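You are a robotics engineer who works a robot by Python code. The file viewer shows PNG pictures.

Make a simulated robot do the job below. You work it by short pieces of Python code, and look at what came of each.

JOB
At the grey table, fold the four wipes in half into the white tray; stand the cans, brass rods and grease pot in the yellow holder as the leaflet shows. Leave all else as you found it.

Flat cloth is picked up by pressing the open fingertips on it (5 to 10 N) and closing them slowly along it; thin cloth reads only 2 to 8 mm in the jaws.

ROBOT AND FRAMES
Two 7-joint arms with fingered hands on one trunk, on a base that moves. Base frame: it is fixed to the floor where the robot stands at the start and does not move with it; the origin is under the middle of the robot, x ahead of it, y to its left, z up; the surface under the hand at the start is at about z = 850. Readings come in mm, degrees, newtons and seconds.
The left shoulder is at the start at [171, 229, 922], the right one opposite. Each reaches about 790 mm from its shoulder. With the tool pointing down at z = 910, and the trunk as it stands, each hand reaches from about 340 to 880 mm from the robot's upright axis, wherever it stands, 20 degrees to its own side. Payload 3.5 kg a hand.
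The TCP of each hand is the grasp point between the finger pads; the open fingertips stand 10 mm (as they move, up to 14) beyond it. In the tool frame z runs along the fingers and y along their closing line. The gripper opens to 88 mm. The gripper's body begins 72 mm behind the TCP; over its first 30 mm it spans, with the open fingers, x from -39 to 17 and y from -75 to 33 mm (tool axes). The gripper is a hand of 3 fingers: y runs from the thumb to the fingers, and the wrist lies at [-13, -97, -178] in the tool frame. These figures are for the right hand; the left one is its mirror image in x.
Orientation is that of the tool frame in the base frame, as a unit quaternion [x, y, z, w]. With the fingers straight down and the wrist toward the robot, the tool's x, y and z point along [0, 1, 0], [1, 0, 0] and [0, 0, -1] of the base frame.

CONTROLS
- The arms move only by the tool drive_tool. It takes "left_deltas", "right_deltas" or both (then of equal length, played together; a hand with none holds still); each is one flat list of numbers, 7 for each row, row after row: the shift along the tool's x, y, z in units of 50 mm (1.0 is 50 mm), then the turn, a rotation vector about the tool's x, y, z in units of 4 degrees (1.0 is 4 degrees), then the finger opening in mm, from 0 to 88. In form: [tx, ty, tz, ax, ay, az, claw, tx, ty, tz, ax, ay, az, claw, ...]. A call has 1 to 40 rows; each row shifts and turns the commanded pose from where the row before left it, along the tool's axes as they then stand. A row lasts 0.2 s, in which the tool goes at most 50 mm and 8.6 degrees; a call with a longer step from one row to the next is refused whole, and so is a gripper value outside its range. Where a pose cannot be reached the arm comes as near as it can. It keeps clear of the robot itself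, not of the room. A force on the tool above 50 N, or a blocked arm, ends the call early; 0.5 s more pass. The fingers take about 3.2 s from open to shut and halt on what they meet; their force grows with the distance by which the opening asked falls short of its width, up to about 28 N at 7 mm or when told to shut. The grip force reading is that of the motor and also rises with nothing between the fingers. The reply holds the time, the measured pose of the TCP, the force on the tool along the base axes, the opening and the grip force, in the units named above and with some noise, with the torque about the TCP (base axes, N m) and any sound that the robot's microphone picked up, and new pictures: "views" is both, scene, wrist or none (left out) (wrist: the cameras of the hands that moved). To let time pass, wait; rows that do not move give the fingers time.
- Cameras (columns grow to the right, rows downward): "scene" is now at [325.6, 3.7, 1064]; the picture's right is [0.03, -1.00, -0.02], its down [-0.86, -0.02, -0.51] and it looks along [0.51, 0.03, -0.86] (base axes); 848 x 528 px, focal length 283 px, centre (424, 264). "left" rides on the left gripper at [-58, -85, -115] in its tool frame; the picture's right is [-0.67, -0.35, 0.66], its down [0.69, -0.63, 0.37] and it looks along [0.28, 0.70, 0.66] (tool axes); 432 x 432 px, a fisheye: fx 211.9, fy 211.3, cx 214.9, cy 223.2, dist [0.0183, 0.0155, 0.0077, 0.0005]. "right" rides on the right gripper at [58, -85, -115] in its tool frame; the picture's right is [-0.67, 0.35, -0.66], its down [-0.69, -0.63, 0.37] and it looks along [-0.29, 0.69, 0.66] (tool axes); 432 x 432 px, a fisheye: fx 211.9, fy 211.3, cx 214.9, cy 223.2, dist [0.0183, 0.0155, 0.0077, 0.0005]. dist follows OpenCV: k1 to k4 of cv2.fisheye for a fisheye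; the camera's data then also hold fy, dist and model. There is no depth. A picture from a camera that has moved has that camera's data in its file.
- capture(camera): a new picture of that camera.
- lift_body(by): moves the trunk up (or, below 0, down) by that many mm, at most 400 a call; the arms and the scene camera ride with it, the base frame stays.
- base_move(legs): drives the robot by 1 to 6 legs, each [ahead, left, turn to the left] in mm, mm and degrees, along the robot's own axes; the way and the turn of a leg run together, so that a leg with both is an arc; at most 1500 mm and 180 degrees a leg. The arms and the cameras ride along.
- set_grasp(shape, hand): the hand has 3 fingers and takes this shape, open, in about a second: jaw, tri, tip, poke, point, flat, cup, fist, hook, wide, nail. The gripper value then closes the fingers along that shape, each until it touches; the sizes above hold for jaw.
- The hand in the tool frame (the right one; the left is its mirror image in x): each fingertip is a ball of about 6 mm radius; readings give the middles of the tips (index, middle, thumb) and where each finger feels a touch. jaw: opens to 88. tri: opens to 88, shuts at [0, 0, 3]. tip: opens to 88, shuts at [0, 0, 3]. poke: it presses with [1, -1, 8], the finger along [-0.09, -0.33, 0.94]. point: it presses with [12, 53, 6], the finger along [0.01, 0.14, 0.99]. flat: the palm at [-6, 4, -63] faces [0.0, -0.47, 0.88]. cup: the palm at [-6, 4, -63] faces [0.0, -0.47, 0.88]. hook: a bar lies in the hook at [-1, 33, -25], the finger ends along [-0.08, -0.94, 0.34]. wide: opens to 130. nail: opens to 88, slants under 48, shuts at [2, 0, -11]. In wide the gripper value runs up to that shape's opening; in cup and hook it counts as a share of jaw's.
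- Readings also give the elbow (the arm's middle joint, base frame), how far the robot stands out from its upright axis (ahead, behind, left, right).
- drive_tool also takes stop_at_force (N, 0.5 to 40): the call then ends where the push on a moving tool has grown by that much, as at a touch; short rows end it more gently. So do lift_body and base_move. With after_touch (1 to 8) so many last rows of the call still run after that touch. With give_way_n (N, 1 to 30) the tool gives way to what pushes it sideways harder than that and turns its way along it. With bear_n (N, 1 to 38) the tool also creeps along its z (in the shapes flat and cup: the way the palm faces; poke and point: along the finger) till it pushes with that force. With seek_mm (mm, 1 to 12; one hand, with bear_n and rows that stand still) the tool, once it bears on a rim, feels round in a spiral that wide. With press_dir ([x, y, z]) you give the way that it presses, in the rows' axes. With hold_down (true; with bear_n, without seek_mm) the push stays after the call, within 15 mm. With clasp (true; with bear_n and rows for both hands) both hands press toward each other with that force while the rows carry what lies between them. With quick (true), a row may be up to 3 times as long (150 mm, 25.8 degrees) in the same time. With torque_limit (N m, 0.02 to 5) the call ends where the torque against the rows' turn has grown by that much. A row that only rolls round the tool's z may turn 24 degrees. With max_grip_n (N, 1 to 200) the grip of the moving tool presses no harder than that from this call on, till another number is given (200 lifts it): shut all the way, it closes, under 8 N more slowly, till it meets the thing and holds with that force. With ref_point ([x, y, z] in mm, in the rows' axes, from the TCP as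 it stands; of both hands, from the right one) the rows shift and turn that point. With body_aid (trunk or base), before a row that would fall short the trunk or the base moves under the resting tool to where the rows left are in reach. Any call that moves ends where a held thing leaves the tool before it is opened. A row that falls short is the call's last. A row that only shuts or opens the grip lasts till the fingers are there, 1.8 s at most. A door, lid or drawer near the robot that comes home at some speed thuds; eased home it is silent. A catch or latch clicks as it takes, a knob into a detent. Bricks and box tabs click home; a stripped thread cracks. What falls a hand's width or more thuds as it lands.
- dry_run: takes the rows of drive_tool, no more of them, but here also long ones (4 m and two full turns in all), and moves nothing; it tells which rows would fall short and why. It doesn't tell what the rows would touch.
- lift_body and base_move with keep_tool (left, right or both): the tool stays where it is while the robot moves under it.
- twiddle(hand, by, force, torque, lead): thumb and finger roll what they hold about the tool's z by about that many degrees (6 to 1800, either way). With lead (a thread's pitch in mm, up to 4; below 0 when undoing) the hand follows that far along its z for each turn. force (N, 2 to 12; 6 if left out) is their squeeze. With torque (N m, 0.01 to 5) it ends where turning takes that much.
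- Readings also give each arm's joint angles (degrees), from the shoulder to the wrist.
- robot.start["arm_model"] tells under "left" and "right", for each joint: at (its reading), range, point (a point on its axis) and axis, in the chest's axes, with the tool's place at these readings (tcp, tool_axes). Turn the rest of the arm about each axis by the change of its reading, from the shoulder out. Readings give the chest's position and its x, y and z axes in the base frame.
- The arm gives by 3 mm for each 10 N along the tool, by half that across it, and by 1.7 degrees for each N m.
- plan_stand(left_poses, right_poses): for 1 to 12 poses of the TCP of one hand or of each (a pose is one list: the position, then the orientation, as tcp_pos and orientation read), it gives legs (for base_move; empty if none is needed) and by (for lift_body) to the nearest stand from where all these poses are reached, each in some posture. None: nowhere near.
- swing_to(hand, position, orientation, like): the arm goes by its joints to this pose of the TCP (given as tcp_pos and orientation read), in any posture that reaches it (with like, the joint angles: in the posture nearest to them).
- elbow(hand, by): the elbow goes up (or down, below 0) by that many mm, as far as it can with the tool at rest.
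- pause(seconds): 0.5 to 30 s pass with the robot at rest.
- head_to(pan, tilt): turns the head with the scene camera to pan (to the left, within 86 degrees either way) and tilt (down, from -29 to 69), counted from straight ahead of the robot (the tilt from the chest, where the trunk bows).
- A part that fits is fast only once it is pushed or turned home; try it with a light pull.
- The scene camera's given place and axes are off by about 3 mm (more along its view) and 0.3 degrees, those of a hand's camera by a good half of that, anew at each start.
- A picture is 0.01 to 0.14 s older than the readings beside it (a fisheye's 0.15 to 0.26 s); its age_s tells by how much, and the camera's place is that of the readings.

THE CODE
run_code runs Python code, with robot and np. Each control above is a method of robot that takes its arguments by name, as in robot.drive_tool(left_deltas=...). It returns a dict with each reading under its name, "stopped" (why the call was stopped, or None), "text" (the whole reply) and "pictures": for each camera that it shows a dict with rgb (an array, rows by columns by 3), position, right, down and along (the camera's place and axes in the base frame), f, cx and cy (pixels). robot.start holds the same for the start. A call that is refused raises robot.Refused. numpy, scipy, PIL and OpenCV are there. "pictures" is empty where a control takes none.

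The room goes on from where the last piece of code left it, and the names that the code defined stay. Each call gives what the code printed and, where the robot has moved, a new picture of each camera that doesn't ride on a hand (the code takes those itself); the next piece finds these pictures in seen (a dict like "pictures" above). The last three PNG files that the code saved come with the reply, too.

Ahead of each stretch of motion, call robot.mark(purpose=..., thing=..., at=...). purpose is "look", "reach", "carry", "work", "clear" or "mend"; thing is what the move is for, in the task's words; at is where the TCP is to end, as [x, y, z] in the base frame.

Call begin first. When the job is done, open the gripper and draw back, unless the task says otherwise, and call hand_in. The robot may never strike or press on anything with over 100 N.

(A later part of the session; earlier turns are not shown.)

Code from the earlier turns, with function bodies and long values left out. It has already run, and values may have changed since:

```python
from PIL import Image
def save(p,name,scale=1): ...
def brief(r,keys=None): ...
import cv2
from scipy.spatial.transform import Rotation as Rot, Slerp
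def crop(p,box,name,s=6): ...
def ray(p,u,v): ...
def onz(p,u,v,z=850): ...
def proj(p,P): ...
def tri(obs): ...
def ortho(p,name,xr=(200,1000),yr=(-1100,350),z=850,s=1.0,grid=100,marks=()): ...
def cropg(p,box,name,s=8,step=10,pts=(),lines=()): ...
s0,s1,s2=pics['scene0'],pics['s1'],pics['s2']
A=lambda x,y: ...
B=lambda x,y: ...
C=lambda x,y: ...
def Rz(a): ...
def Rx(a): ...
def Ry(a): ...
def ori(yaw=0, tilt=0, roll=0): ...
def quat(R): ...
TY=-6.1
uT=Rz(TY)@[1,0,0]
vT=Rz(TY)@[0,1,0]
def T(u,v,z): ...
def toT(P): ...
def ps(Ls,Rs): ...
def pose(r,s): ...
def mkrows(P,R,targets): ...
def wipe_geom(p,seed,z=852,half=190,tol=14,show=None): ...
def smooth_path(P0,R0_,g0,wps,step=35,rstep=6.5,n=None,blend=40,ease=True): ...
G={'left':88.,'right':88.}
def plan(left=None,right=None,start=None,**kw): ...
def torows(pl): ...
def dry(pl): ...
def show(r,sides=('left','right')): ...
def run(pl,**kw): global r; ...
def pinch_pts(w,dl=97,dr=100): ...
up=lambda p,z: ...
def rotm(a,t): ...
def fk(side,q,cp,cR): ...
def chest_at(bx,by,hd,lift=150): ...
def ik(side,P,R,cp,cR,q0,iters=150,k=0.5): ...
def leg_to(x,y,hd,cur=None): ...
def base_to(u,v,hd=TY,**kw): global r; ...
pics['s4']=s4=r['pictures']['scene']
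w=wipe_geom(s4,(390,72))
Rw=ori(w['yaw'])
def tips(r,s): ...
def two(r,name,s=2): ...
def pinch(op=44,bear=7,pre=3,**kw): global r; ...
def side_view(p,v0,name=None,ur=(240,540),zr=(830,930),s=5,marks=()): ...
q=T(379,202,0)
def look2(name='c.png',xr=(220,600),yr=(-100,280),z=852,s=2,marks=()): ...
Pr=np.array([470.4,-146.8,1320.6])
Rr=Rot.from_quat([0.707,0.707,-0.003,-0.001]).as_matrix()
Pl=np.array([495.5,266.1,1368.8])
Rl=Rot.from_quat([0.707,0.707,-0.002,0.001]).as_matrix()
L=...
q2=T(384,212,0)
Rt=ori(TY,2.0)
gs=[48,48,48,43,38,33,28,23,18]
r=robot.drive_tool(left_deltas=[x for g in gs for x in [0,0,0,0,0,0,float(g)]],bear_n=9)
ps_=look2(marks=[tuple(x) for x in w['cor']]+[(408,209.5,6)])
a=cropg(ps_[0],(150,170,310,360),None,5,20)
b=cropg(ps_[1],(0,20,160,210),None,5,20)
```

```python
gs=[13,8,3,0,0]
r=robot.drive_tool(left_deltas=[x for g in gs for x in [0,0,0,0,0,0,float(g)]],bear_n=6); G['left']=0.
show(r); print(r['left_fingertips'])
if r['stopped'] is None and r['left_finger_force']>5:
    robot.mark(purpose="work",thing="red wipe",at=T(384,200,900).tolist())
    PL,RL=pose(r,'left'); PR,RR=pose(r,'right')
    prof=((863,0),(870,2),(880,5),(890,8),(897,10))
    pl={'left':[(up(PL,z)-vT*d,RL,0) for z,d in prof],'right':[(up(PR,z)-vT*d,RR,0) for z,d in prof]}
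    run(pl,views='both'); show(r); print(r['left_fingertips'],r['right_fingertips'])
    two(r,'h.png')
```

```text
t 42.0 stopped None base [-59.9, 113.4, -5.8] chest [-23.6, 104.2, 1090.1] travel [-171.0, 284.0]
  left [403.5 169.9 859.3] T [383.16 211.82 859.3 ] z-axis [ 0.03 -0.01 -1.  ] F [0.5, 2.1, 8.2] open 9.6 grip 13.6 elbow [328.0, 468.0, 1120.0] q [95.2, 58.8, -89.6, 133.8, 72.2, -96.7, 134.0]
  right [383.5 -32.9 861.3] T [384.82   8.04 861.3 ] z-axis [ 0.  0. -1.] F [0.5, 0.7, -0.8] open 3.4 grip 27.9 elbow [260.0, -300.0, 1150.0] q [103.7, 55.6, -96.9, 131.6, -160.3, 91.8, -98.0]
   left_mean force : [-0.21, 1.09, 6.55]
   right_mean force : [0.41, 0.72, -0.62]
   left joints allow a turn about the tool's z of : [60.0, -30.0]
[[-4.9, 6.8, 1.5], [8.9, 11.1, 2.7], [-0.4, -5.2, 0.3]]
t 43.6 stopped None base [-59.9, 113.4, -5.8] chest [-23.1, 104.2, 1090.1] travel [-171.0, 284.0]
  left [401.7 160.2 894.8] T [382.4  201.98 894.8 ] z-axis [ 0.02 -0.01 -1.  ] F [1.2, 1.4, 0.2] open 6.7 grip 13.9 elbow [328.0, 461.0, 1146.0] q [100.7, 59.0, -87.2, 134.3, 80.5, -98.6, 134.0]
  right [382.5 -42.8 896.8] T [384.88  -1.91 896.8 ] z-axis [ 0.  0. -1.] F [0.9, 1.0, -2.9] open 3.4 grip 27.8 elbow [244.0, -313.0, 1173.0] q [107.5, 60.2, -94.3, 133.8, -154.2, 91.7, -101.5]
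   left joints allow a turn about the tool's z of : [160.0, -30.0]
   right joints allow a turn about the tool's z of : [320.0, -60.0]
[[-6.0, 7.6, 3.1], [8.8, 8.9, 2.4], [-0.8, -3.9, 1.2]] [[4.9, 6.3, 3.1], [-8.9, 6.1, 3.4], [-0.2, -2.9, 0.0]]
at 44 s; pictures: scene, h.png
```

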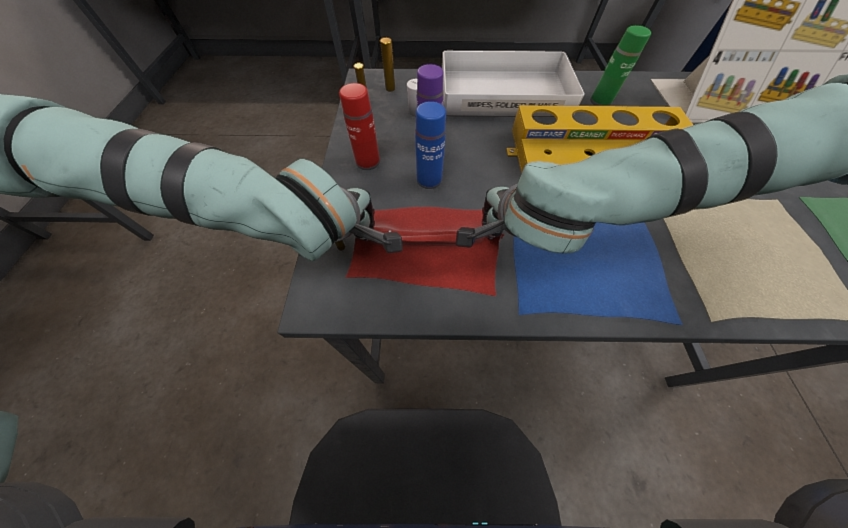

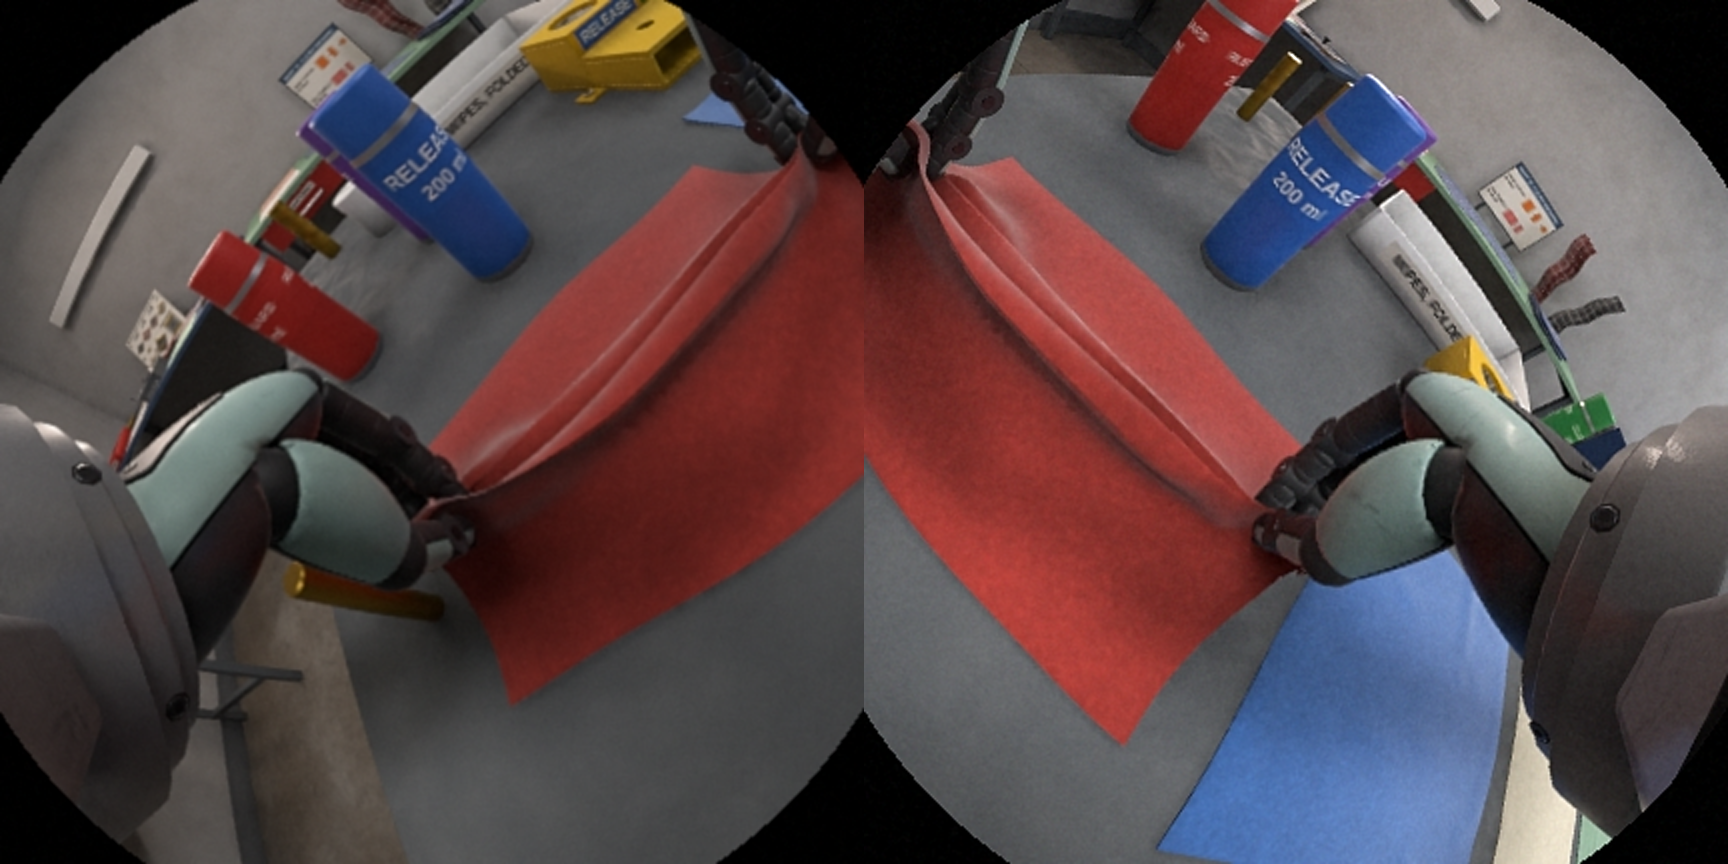

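```python
robot.mark(purpose="work",thing="red wipe",at=T(390,204,1115).tolist())
R_=ori(TY,2)
pl=plan(left=[(T(384,198,960),R_,0),(T(392,206,1115),R_,0)],right=[(T(384,-6,960),R_,0),(T(392,1,1115),R_,0)],step=24)
dry(pl); run(pl,views='both'); show(r); print(r['left_fingertips'],r['right_fingertips'])
two(r,'h.png')
cropg(r['pictures']['scene'],(230,0,620,240),'a.png',4,20)
```

```text
DRY 12 rows: every row is in reach
t 46.5 stopped None base [-59.9, 113.4, -5.8] chest [-23.3, 104.4, 1090.1] travel [-171.0, 284.0]
  left [ 411.8  162.4 1115. ] T [ 392.21  205.24 1115.  ] z-axis [ 0.03  0.   -1.  ] F [-1.6, 1.3, 0.7] open 6.7 grip 14.1 elbow [276.0, 470.0, 1263.0] q [127.4, 67.3, -75.5, 120.8, 120.2, -105.5, 115.5]
  right [ 389.9  -40.2 1115.7] T [ 391.96    1.46 1115.7 ] z-axis [ 0.03 -0.   -1.  ] F [-0.2, -0.4, -2.4] open 3.4 grip 27.8 elbow [186.0, -313.0, 1276.0] q [131.8, 68.0, -80.8, 121.0, -123.0, 101.4, -128.3]
   left joints allow a turn about the tool's z of : [110.0, -70.0]
   right joints allow a turn about the tool's z of : [300.0, -40.0]
[[-6.0, 7.6, 3.1], [8.8, 8.9, 2.4], [-0.3, -3.6, 0.3]] [[4.9, 6.3, 3.1], [-8.9, 6.1, 3.4], [-0.2, -2.9, 0.0]]
at 47 s; pictures: scene, h.png, a.png
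```

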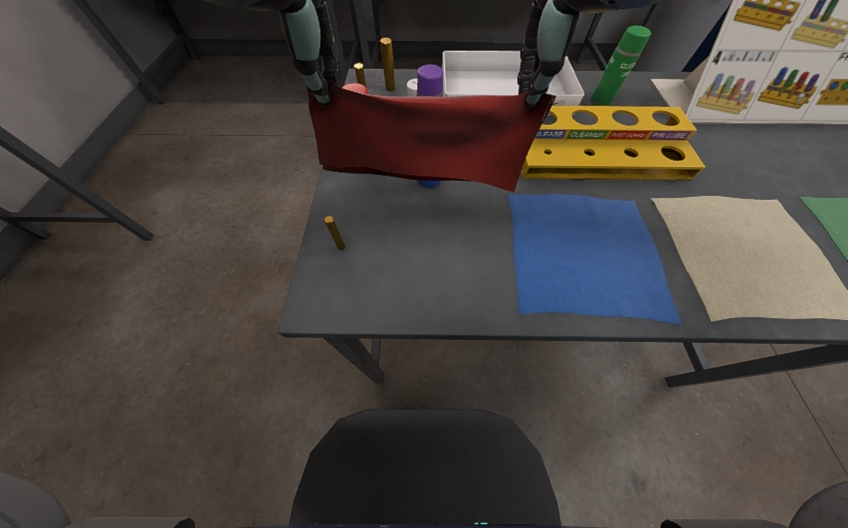

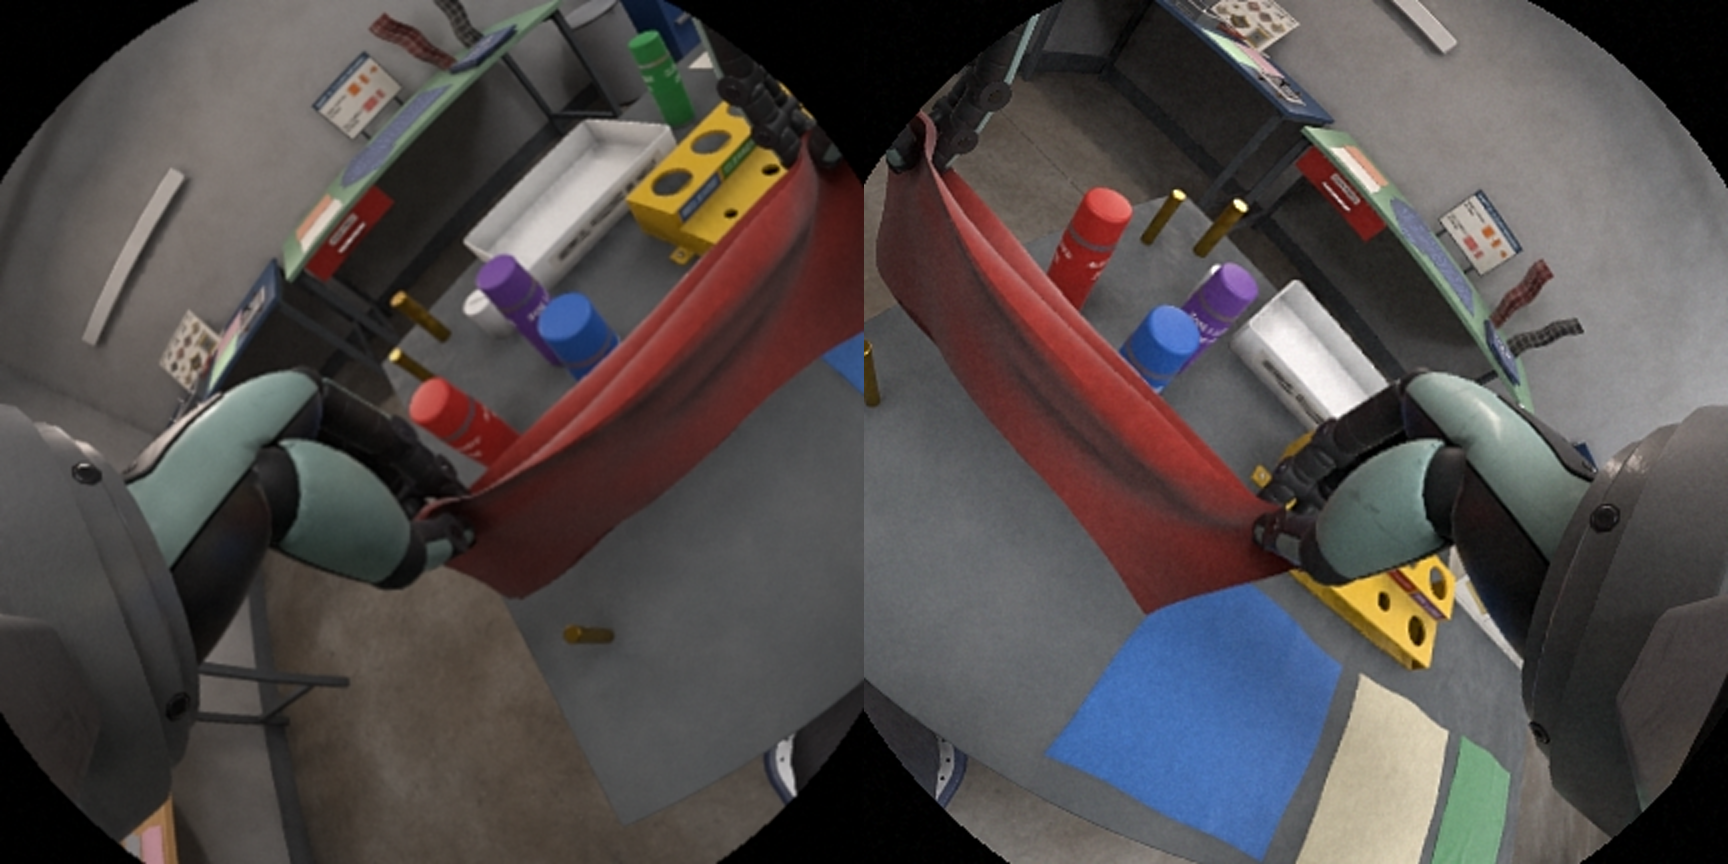

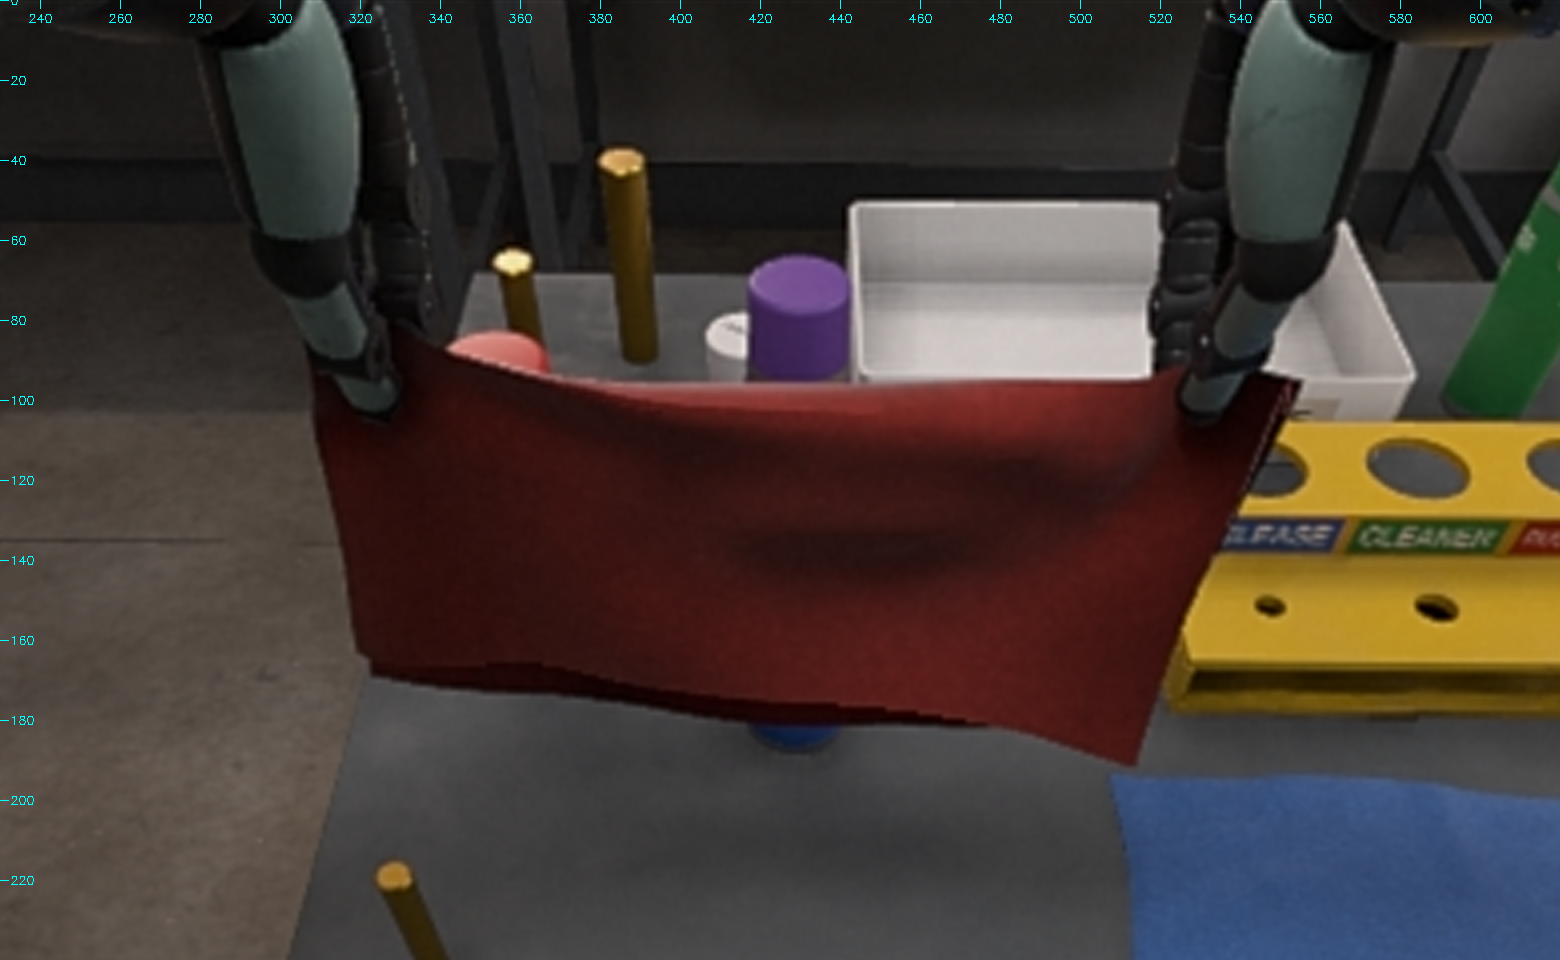

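```python
def front_view(p,u0,vr,zr,name=None,s=4):
    V=vr[1]-np.arange(int((vr[1]-vr[0])*s))/s; Z=zr[1]-np.arange(int((zr[1]-zr[0])*s))/s
    P=u0*uT+V[None,:,None]*vT+Z[:,None,None]*np.array([0,0,1.])
    uv=proj(p,P).astype(np.float32)
    im=np.ascontiguousarray(cv2.remap(p['rgb'],uv[...,0],uv[...,1],cv2.INTER_CUBIC))
    im=np.clip(im.astype(float)**0.8*3.4,0,255).astype(np.uint8)
    for v in range(int(np.ceil(vr[0]/20)*20),int(vr[1]),20):
        c=int((vr[1]-v)*s); cv2.line(im,(c,0),(c,10),(0,255,255),1); cv2.putText(im,str(v),(c-12,24),0,0.45,(0,255,255),1)
    for z in range(int(np.ceil(zr[0]/10)*10),int(zr[1]),10):
        c=int((zr[1]-z)*s); cv2.line(im,(0,c),(10,c),(0,255,255),1); cv2.line(im,(im.shape[1]-10,c),(im.shape[1],c),(0,255,255),1); cv2.putText(im,str(z),(12,c+4),0,0.45,(0,255,255),1)
    if name: Image.fromarray(im).save(name)
    return im
front_view(r['pictures']['scene'],390,(-60,270),(970,1160),'a.png')
sc=r['pictures']['scene']; hl=r['pictures']['left']; hr=r['pictures']['right']
X,e=tri([(sc,230+1136/4,765/4),(hr,(1146-864)/2,613/2)]); print('near-right corner',toT(X),e)
X,e=tri([(sc,230+358/4,652/4),(hl,505/2,596/2)]); print('near-left corner',toT(X),e)
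# tray in T frame
for k,px in dict(nl=(444,94),nr=(583.5,94.5),fl=(443.5,50.5),fr=(565,52)).items(): print(k,toT(onz(s4,*px,905)))
# objects
OBJ={'blue':(560,38),'red':(630,165),'purple':(680,25),'green':(791,-430)}
for k,v in OBJ.items(): print(k,toT(np.r_[v,0]))
```

```text
near-right corner [ 373.06  -12.31 1000.38] [array([-1.3,  0.1]), array([1. , 0.9])]
near-left corner [ 399.49  239.62 1022.94] [array([-1.6, -0.3]), array([ 1.4, -0.9])]
nl [764.52  60.62 905.  ]
nr [ 764.47 -257.54  905.  ]
fl [965.21  56.   905.  ]
fr [ 959.28 -262.36  905.  ]
blue [552.79  97.29   0.  ]
red [608.9  231.01   0.  ]
purple [673.49  97.12   0.  ]
green [ 832.21 -343.51    0.  ]
at 47 s; pictures: a.png
```

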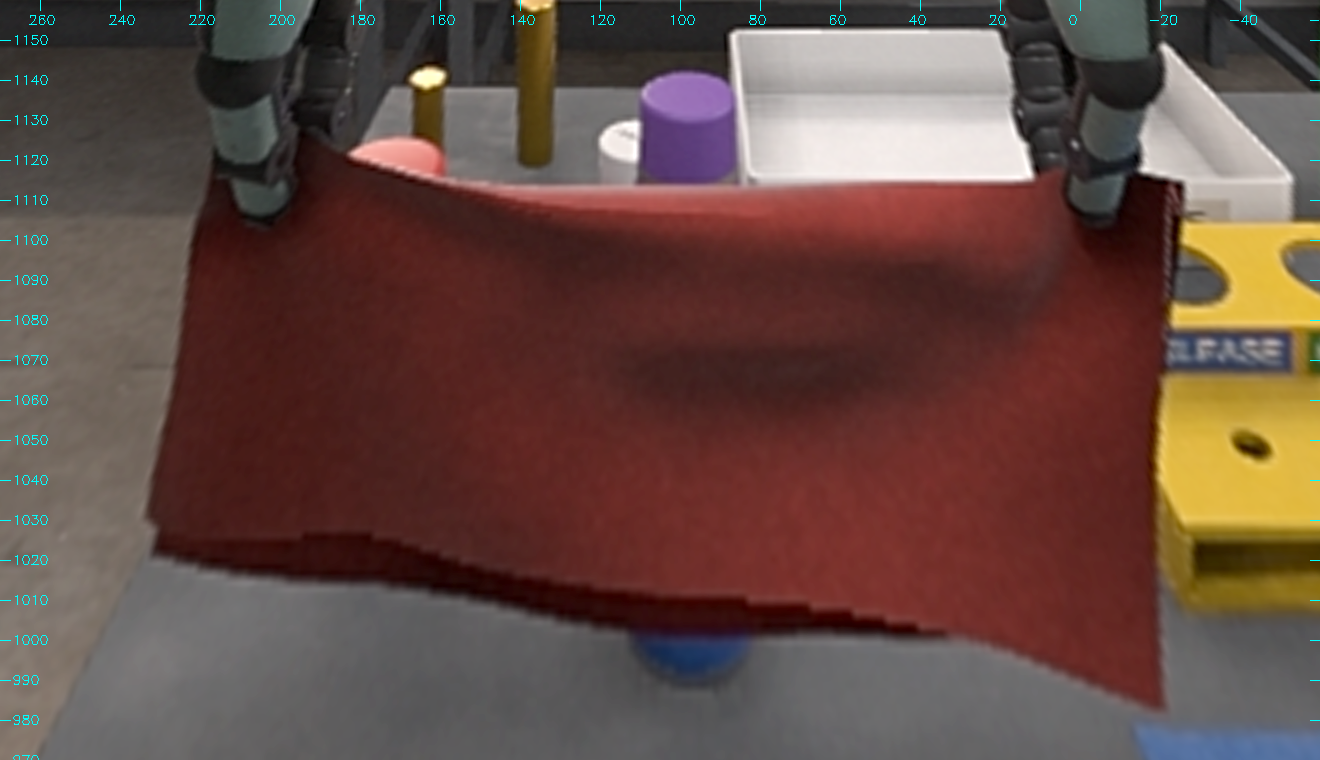

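```python
robot.mark(purpose="carry",thing="red wipe",at=T(843,2,885).tolist())
t0=r['clock']
base_to(112,-102)
show(r); print(r['clock']-t0)
def seg_can(a,b,c,rad=22.5,top=1001):
    best=1e9
    for t in np.linspace(0,1,30):
        p=a+(b-a)*t; dh=max(np.hypot(p[0]-c[0],p[1]-c[1])-rad,0); dz=max(p[2]-top,0); best=min(best,np.hypot(dh,dz))
    return best
def chest(r): return np.array(r['chest position']),np.array(r['chest axes']).T
def track(side,poses,q0,k=0.0):
    cp,cR=chest(r); q=q0; out=[]
    for P,R,g in poses:
        q,e,mg,pts=ik(side,P,R,cp,cR,q,iters=25,k=k); out.append((q,e,mg,pts))
    return out
def lay_wps(v,hang,u_hem=935,floor=853):
    zt=floor+hang
    ue=u_hem-12-(hang-15)
    return [(T(800,v,zt+110),ori(TY,16),0),(T(u_hem+2,v,zt+60),ori(TY,27),0),(T(u_hem+3,v,zt+8),ori(TY,27),0)],[(T(u_hem-22,v,zt-14),ori(TY,23),0),(T((u_hem+ue)/2-4,v,(zt+885)/2-6),ori(TY,17),0),(T(ue,v,floor+32),ori(TY,10),0)]
aL,bL=lay_wps(0,92); aR,bR=lay_wps(-204,113)
pl=plan(left=aL+bL,right=aR+bR,step=30); dry(pl)
for (P,R,g),(q,e,mg,pts) in list(zip(pl['left'],track('left',pl['left'],r['left_joint angles'])))[::2]:
    print(toT(P).round(),round(e,1),'elb',toT(pts[3]).round(),'wr',toT(pts[5]).round(),'clear',[round(seg_can(pts[3],pts[5],OBJ[c])) for c in('blue','purple','red')],q.round())
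```

```text
base now T [ 113.91 -105.09] -6.0 stopped None
t 49.4 stopped None base [102.1, -116.6, -6.0] chest [139.5, -124.6, 1090.0] travel [-171.0, 284.0]
  left [ 574.7  -68.8 1114.9] T [ 578.76   -7.34 1114.9 ] z-axis [ 0.03  0.   -1.  ] F [0.4, 1.3, 0.7] open 6.7 grip 14.3 elbow [439.0, 241.0, 1263.0] q [127.5, 67.4, -75.5, 120.9, 120.3, -105.6, 115.5]
  right [ 552.1 -271.8 1114.5] T [ 577.86 -211.59 1114.5 ] z-axis [ 0.03 -0.   -1.  ] F [-1.8, 1.8, -1.4] open 3.4 grip 27.7 elbow [346.0, -542.0, 1275.0] q [131.8, 68.0, -80.8, 121.1, -123.0, 101.3, -128.3]
2.8999999999999986
DRY 21 rows: every row is in reach
[ 587.   -7. 1113.] 0.0 elb [ 417.  284. 1257.] wr [ 483.    6. 1286.] clear [284, 334, 305] [ 126.   67.  -75.  119.  118. -105.  114.]
[ 634.   -5. 1100.] 0.0 elb [ 433.  279. 1236.] wr [ 521.    7. 1268.] clear [258, 301, 277] [ 120.   64.  -75.  114.  108. -101.  109.]
[ 689.   -4. 1085.] 0.0 elb [ 451.  270. 1212.] wr [ 566.    9. 1246.] clear [231, 263, 245] [114.  61. -74. 106.  98. -96. 102.]
[ 744.   -2. 1070.] 0.0 elb [ 467.  257. 1189.] wr [ 611.   11. 1223.] clear [205, 227, 215] [110.  56. -74.  97.  87. -89.  96.]
[ 799.   -0. 1054.] 0.0 elb [ 482.  238. 1167.] wr [ 657.   12. 1199.] clear [181, 194, 189] [106.  51. -73.  86.  78. -81.  88.]
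[ 853.   -0. 1036.] 0.0 elb [ 496.  213. 1145.] wr [ 700.   13. 1169.] clear [155, 162, 164] [103.  45. -73.  73.  69. -71.  82.]
[ 906.    0. 1016.] 0.0 elb [ 508.  175. 1124.] wr [ 744.   13. 1138.] clear [128, 132, 150] [102.  37. -74.  55.  61. -58.  74.]
[937.   0. 981.] 0.0 elb [ 512.  139. 1101.] wr [ 770.   13. 1095.] clear [99, 97, 143] [100.  29. -76.  40.  56. -46.  68.]
[916.   0. 934.] 0.0 elb [ 510.  159. 1083.] wr [ 757.   13. 1058.] clear [76, 67, 119] [ 96.  31. -76.  48.  54. -49.  75.]
[871.  -0. 900.] 0.0 elb [ 506.  186. 1078.] wr [ 733.   13. 1048.] clear [70, 57, 104] [ 93.  36. -76.  60.  62. -59.  77.]
[846.  -0. 885.] 0.0 elb [ 503.  198. 1076.] wr [ 720.   13. 1043.] clear [66, 53, 99] [ 92.  38. -76.  66.  66. -64.  79.]
at 50 s; pictures: scene
```

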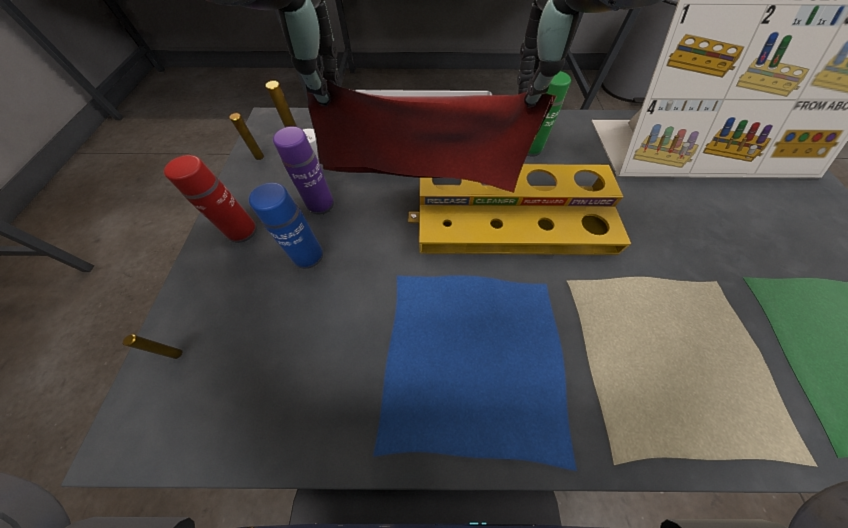

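```python
robot.mark(purpose="carry",thing="red wipe",at=T(938,-7,955).tolist())
aL,bL=lay_wps(-7,92); aR,bR=lay_wps(-211,113)
aL[-1]=(aL[-1][0]+[0,0,10],)+aL[-1][1:]; aR[-1]=(aR[-1][0]+[0,0,10],)+aR[-1][1:]
pl=plan(left=aL,right=aR,step=30); dry(pl)
run(pl,views='both'); show(r)
two(r,'h.png')
def clearL(poses):
    for (P,R,g),(q,e,mg,pts) in list(zip(poses,track('left',poses,r['left_joint angles']))):
        print(toT(P).round(),round(e,1),'elb',toT(pts[3]).round(),'wr',toT(pts[5]).round(),'clear',[round(seg_can(pts[3],pts[5],OBJ[c])) for c in('blue','purple','red')],q.round())
pl=plan(left=bL,right=bR,step=20); clearL(pl['left'])
```

```text
DRY 16 rows: every row is in reach
t 55.1 stopped None base [102.0, -116.5, -6.0] chest [140.2, -123.7, 1090.2] travel [-171.0, 284.0]
  left [ 931.1 -106.2  964.1] T [937.11  -6.66 964.1 ] z-axis [ 0.45 -0.05 -0.89] F [-1.1, 2.1, 1.5] open 6.5 grip 14.3 elbow [524.0, 88.0, 1098.0] q [99.0, 29.3, -77.7, 43.2, 52.9, -46.0, 73.6]
  right [ 909.2 -308.9  984.5] T [ 936.88 -210.54  984.5 ] z-axis [ 0.45 -0.05 -0.89] F [0.6, 0.4, -0.2] open 3.1 grip 27.9 elbow [470.0, -411.0, 1119.0] q [103.2, 30.2, -84.3, 43.3, -144.5, 45.5, -129.5]
   left joints allow a turn about the tool's z of : [10.0, -30.0]
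   right joints allow a turn about the tool's z of : [30.0, -20.0]
[934.  -7. 960.] 0.0 elb [ 513.  137. 1093.] wr [ 768.    6. 1076.] clear [88, 84, 138] [ 99.  28. -78.  41.  54. -45.  72.]
[928.  -7. 952.] 0.0 elb [ 513.  144. 1091.] wr [ 764.    6. 1070.] clear [85, 79, 132] [ 98.  29. -78.  44.  54. -47.  73.]
[919.  -7. 939.] 0.0 elb [ 512.  152. 1087.] wr [ 758.    6. 1062.] clear [80, 72, 126] [ 97.  30. -78.  47.  54. -49.  75.]
[909.  -7. 928.] 0.0 elb [ 511.  160. 1085.] wr [ 752.    6. 1056.] clear [76, 67, 120] [ 96.  32. -78.  50.  55. -51.  77.]
[897.  -7. 918.] 0.0 elb [ 510.  166. 1083.] wr [ 747.    6. 1053.] clear [74, 64, 116] [ 95.  33. -78.  53.  58. -54.  77.]
[885.  -7. 909.] 0.0 elb [ 509.  172. 1082.] wr [ 741.    6. 1051.] clear [73, 62, 112] [ 95.  34. -78.  56.  60. -56.  77.]
[872.  -7. 901.] 0.0 elb [ 508.  180. 1081.] wr [ 734.    6. 1048.] clear [71, 60, 109] [ 94.  35. -78.  59.  62. -59.  78.]
[859.  -7. 893.] 0.0 elb [ 507.  187. 1080.] wr [ 727.    6. 1046.] clear [69, 58, 106] [ 94.  36. -78.  62.  64. -61.  79.]
[850.  -7. 887.] 0.0 elb [ 506.  191. 1080.] wr [ 722.    6. 1044.] clear [68, 56, 104] [ 93.  37. -78.  64.  66. -63.  80.]
[846.  -7. 885.] 0.0 elb [ 505.  193. 1080.] wr [ 720.    6. 1043.] clear [67, 56, 103] [ 93.  37. -78.  65.  66. -64.  80.]
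at 56 s; pictures: scene, h.png
```

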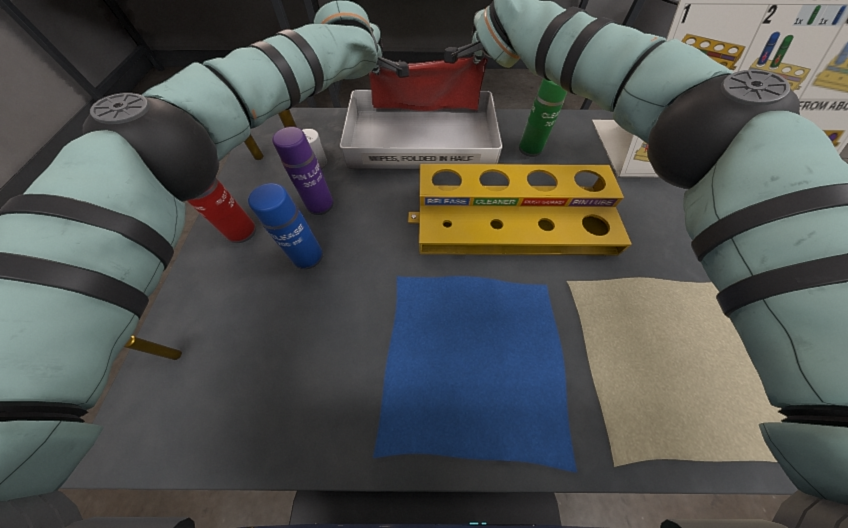

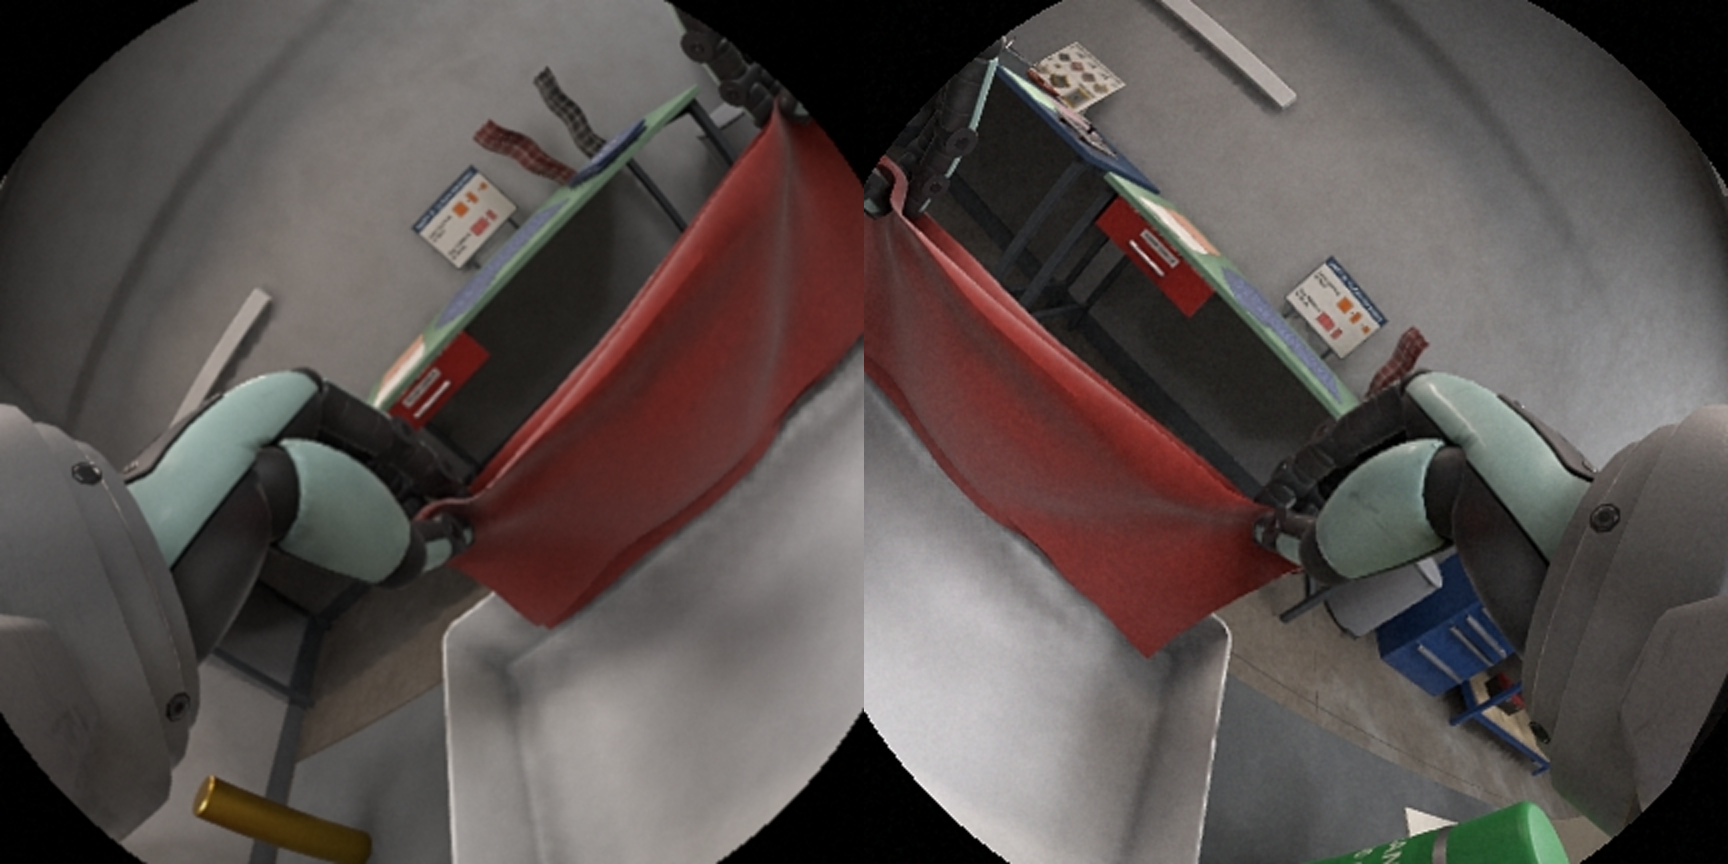

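```python
robot.mark(purpose="carry",thing="red wipe",at=T(846,-7,885).tolist())
r=robot.elbow(hand='left',by=45); show(r,['left'])
pl=plan(left=bL,right=bR,step=16); clearL(pl['left'][::3]+pl['left'][-1:]); dry(pl)
```

```text
t 56.9 stopped None base [102.0, -116.5, -6.0] chest [140.4, -123.7, 1089.8] travel [-171.0, 284.0]
  left [ 931.2 -106.6  965. ] T [937.26  -7.04 965.  ] z-axis [ 0.45 -0.05 -0.89] F [-1.4, 1.6, -0.2] open 6.5 grip 13.9 elbow [521.0, 72.0, 1141.0] q [110.1, 28.5, -109.5, 43.2, 67.9, -35.2, 84.1]
[935.  -7. 962.] 0.0 elb [ 512.  122. 1133.] wr [ 768.    6. 1077.] clear [116, 100, 168] [ 109.   27. -109.   41.   70.  -34.   81.]
[915.  -7. 935.] 0.0 elb [ 511.  136. 1136.] wr [ 756.    6. 1060.] clear [110, 87, 160] [ 109.   30. -110.   48.   68.  -37.   87.]
[888.  -7. 911.] 0.0 elb [ 510.  149. 1141.] wr [ 742.    6. 1052.] clear [108, 81, 155] [ 109.   33. -110.   55.   73.  -41.   86.]
[857.  -7. 891.] 0.0 elb [ 508.  163. 1148.] wr [ 725.    6. 1045.] clear [105, 75, 152] [ 110.   35. -110.   63.   77.  -45.   88.]
[846.  -7. 885.] 0.0 elb [ 507.  166. 1150.] wr [ 720.    6. 1043.] clear [103, 74, 151] [ 110.   36. -111.   65.   78.  -46.   88.]
DRY 12 rows: every row is in reach
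at 57 s; pictures: scene
```

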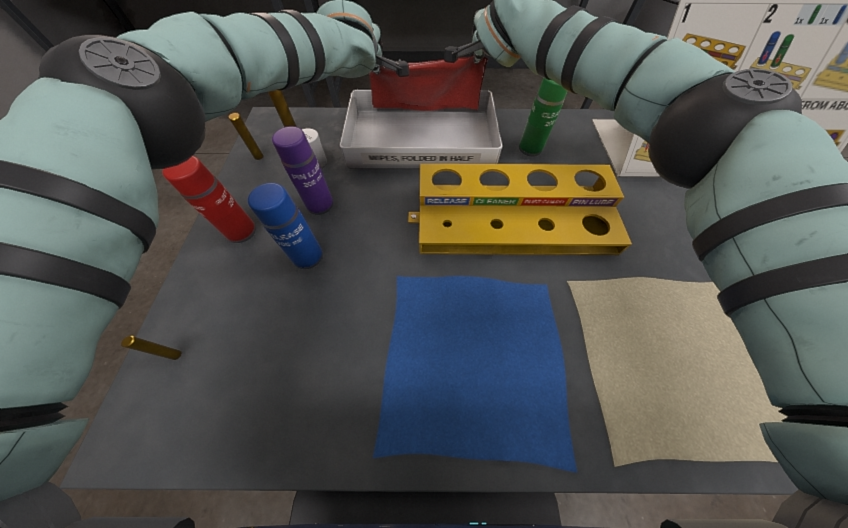

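```python
run(pl,views='both'); show(r)
two(r,'h.png')
def tray_view(name='c.png',z=856,cams=('left','right'),s=3,P=None):
    ims=[]
    for c in cams:
        p=P[c] if P else robot.capture(camera=c)['pictures'][c]
        U=985-np.arange(235*s)/s; V=75-np.arange(350*s)/s
        Q=U[:,None,None]*uT+V[None,:,None]*vT+np.array([0,0,z])
        uv=proj(p,Q).astype(np.float32)
        im=np.ascontiguousarray(cv2.remap(p['rgb'],uv[...,0],uv[...,1],cv2.INTER_CUBIC))
        im=np.clip(im.astype(float)**0.85*2.4,0,255).astype(np.uint8)
        for u in range(760,985,20):
            c_=(985-u)*s; cv2.line(im,(0,c_),(10,c_),(0,255,255),1); cv2.line(im,(im.shape[1]-10,c_),(im.shape[1],c_),(0,255,255),1); cv2.putText(im,str(u),(12,c_+4),0,0.45,(0,200,0),1)
        for v in range(-260,75,20):
            c_=(75-v)*s; cv2.line(im,(c_,0),(c_,10),(0,255,255),1); cv2.putText(im,str(v),(c_-14,24),0,0.45,(0,200,0),1)
        ims.append(im)
    Image.fromarray(np.vstack(ims)).save(name)
tray_view(P=r['pictures'])
```

```text
t 61.0 stopped None base [102.0, -116.5, -6.0] chest [140.0, -123.7, 1089.9] travel [-171.0, 284.0]
  left [839.9 -96.3 884.2] T [845.38  -6.5  884.2 ] z-axis [ 0.17 -0.02 -0.99] F [-0.8, -0.2, -0.2] open 6.5 grip 14.3 elbow [520.0, 116.0, 1155.0] q [110.6, 37.2, -110.8, 67.1, 77.6, -46.2, 89.1]
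  right [ 797.8 -297.9  885.3] T [ 824.94 -211.44  885.3 ] z-axis [ 0.17 -0.02 -0.99] F [0.1, -0.9, 1.2] open 1.7 grip 27.8 elbow [452.0, -477.0, 1110.0] q [98.5, 42.4, -87.8, 75.0, -145.6, 62.5, -124.1]
   left joints allow a turn about the tool's z of : [20.0, -60.0]
   right joints allow a turn about the tool's z of : [70.0, -30.0]
at 61 s; pictures: scene, h.png, c.png
```

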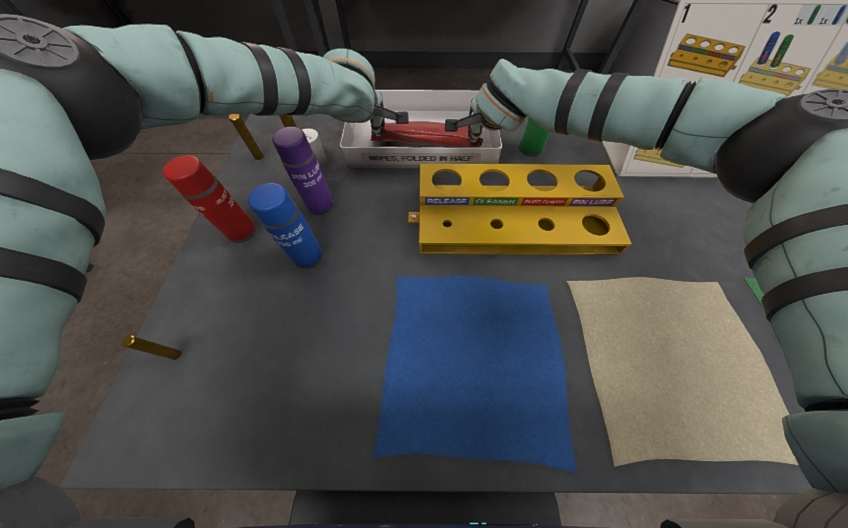

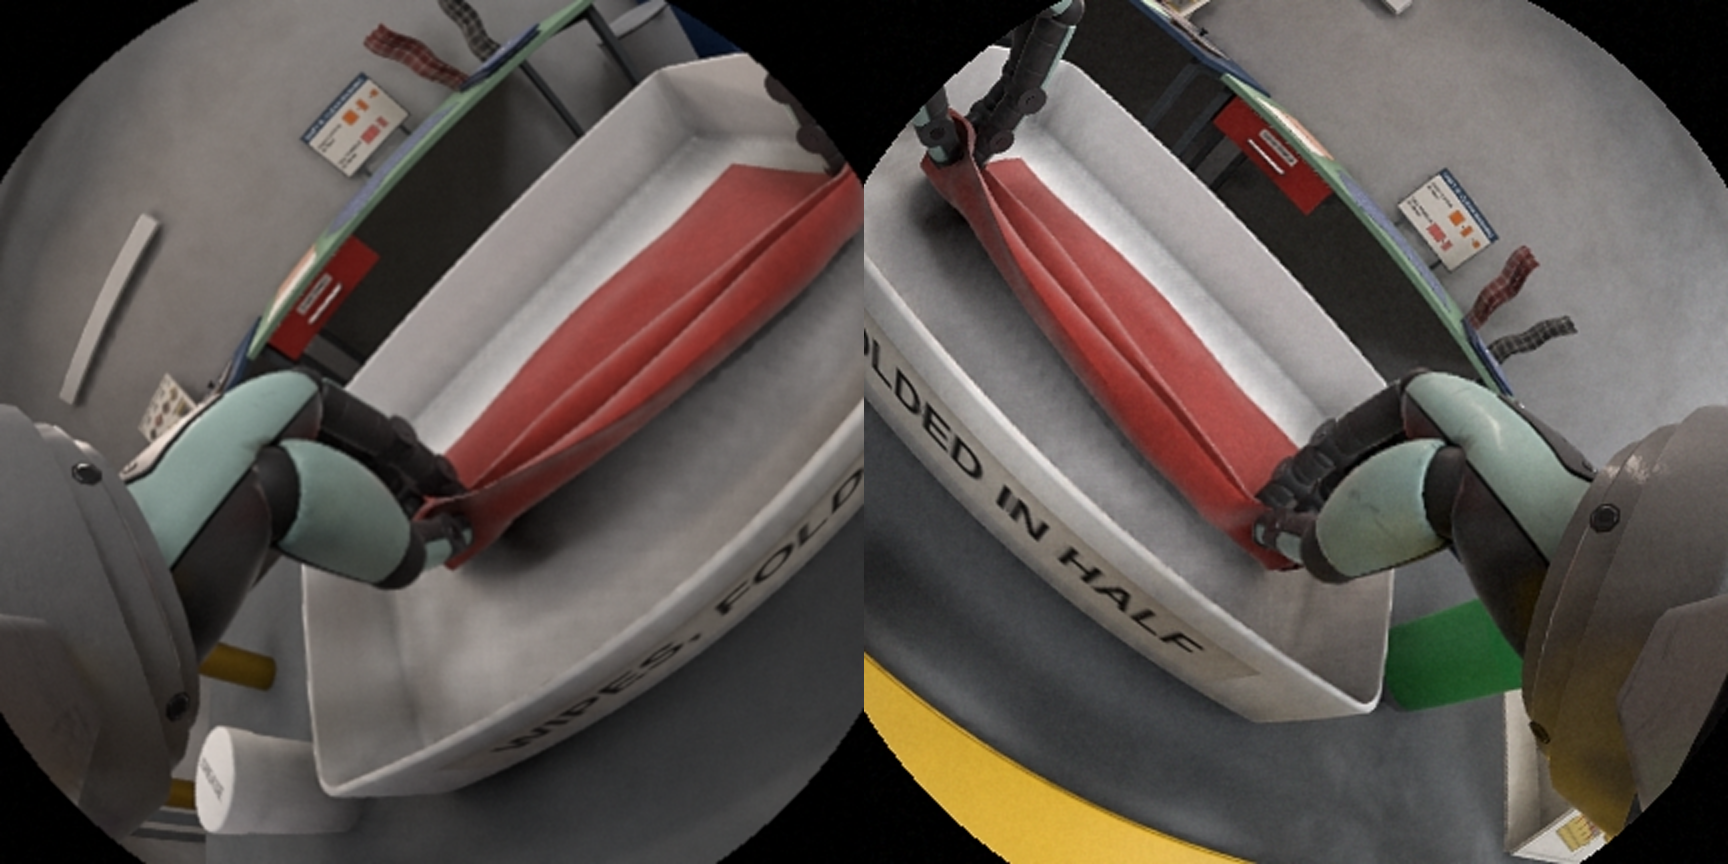

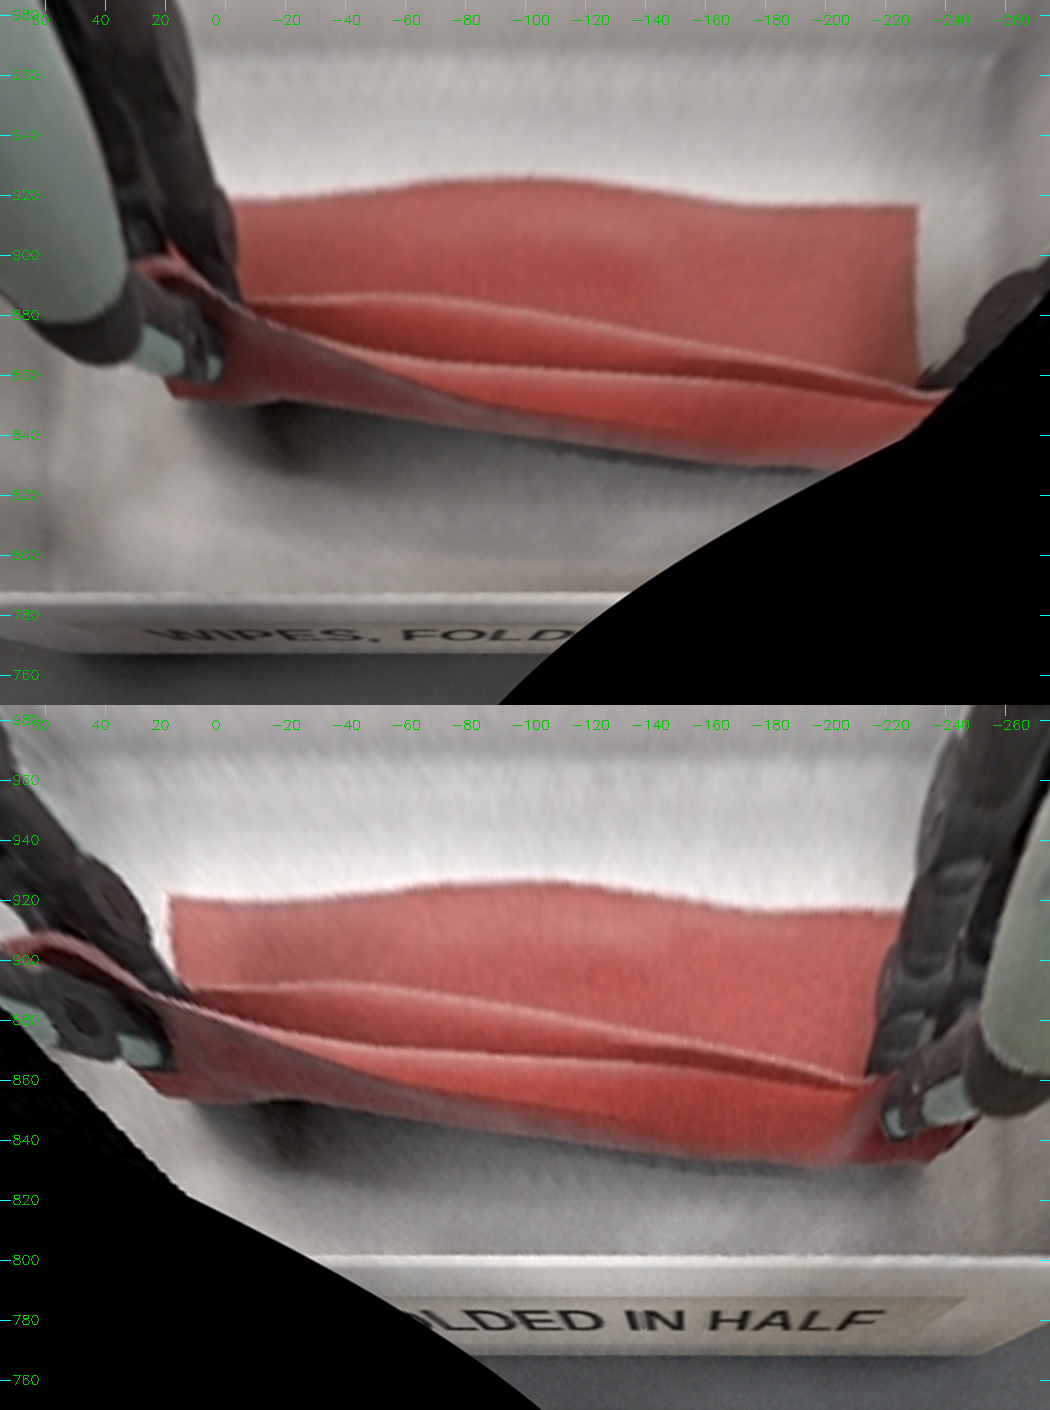

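```python
def tool_side(p,P,R,x0=0,yr=(-110,70),zr=(-130,25),s=5):
    Y=yr[0]+np.arange((yr[1]-yr[0])*s)/s; Z=zr[0]+np.arange((zr[1]-zr[0])*s)/s
    Q=P+x0*R[:,0]+Y[None,:,None]*R[:,1]+Z[:,None,None]*R[:,2]
    uv=proj(p,Q).astype(np.float32)
    im=np.ascontiguousarray(cv2.remap(p['rgb'],uv[...,0],uv[...,1],cv2.INTER_CUBIC))
    im=np.clip(im.astype(float)**0.8*3.4,0,255).astype(np.uint8)
    for y in range(int(np.ceil(yr[0]/10)*10),yr[1],10):
        c=(y-yr[0])*s; cv2.line(im,(c,0),(c,10 if y else im.shape[0]),(0,255,255),1)
        if y%20==0: cv2.putText(im,str(y),(c-12,24),0,0.45,(0,255,255),1)
    for z in range(int(np.ceil(zr[0]/10)*10),zr[1],10):
        c=(z-zr[0])*s; cv2.line(im,(0,c),(10 if z else im.shape[1],c),(0,255,255),1); cv2.putText(im,str(z),(12,c+4),0,0.45,(0,255,255),1)
    return im
a=tool_side(r['pictures']['right'],*pose(r,'right'))
b=tool_side(r['pictures']['right'],*pose(r,'left'))
Image.fromarray(np.hstack([a,b])).save('a.png')
```

```text
at 61 s; pictures: a.png
```

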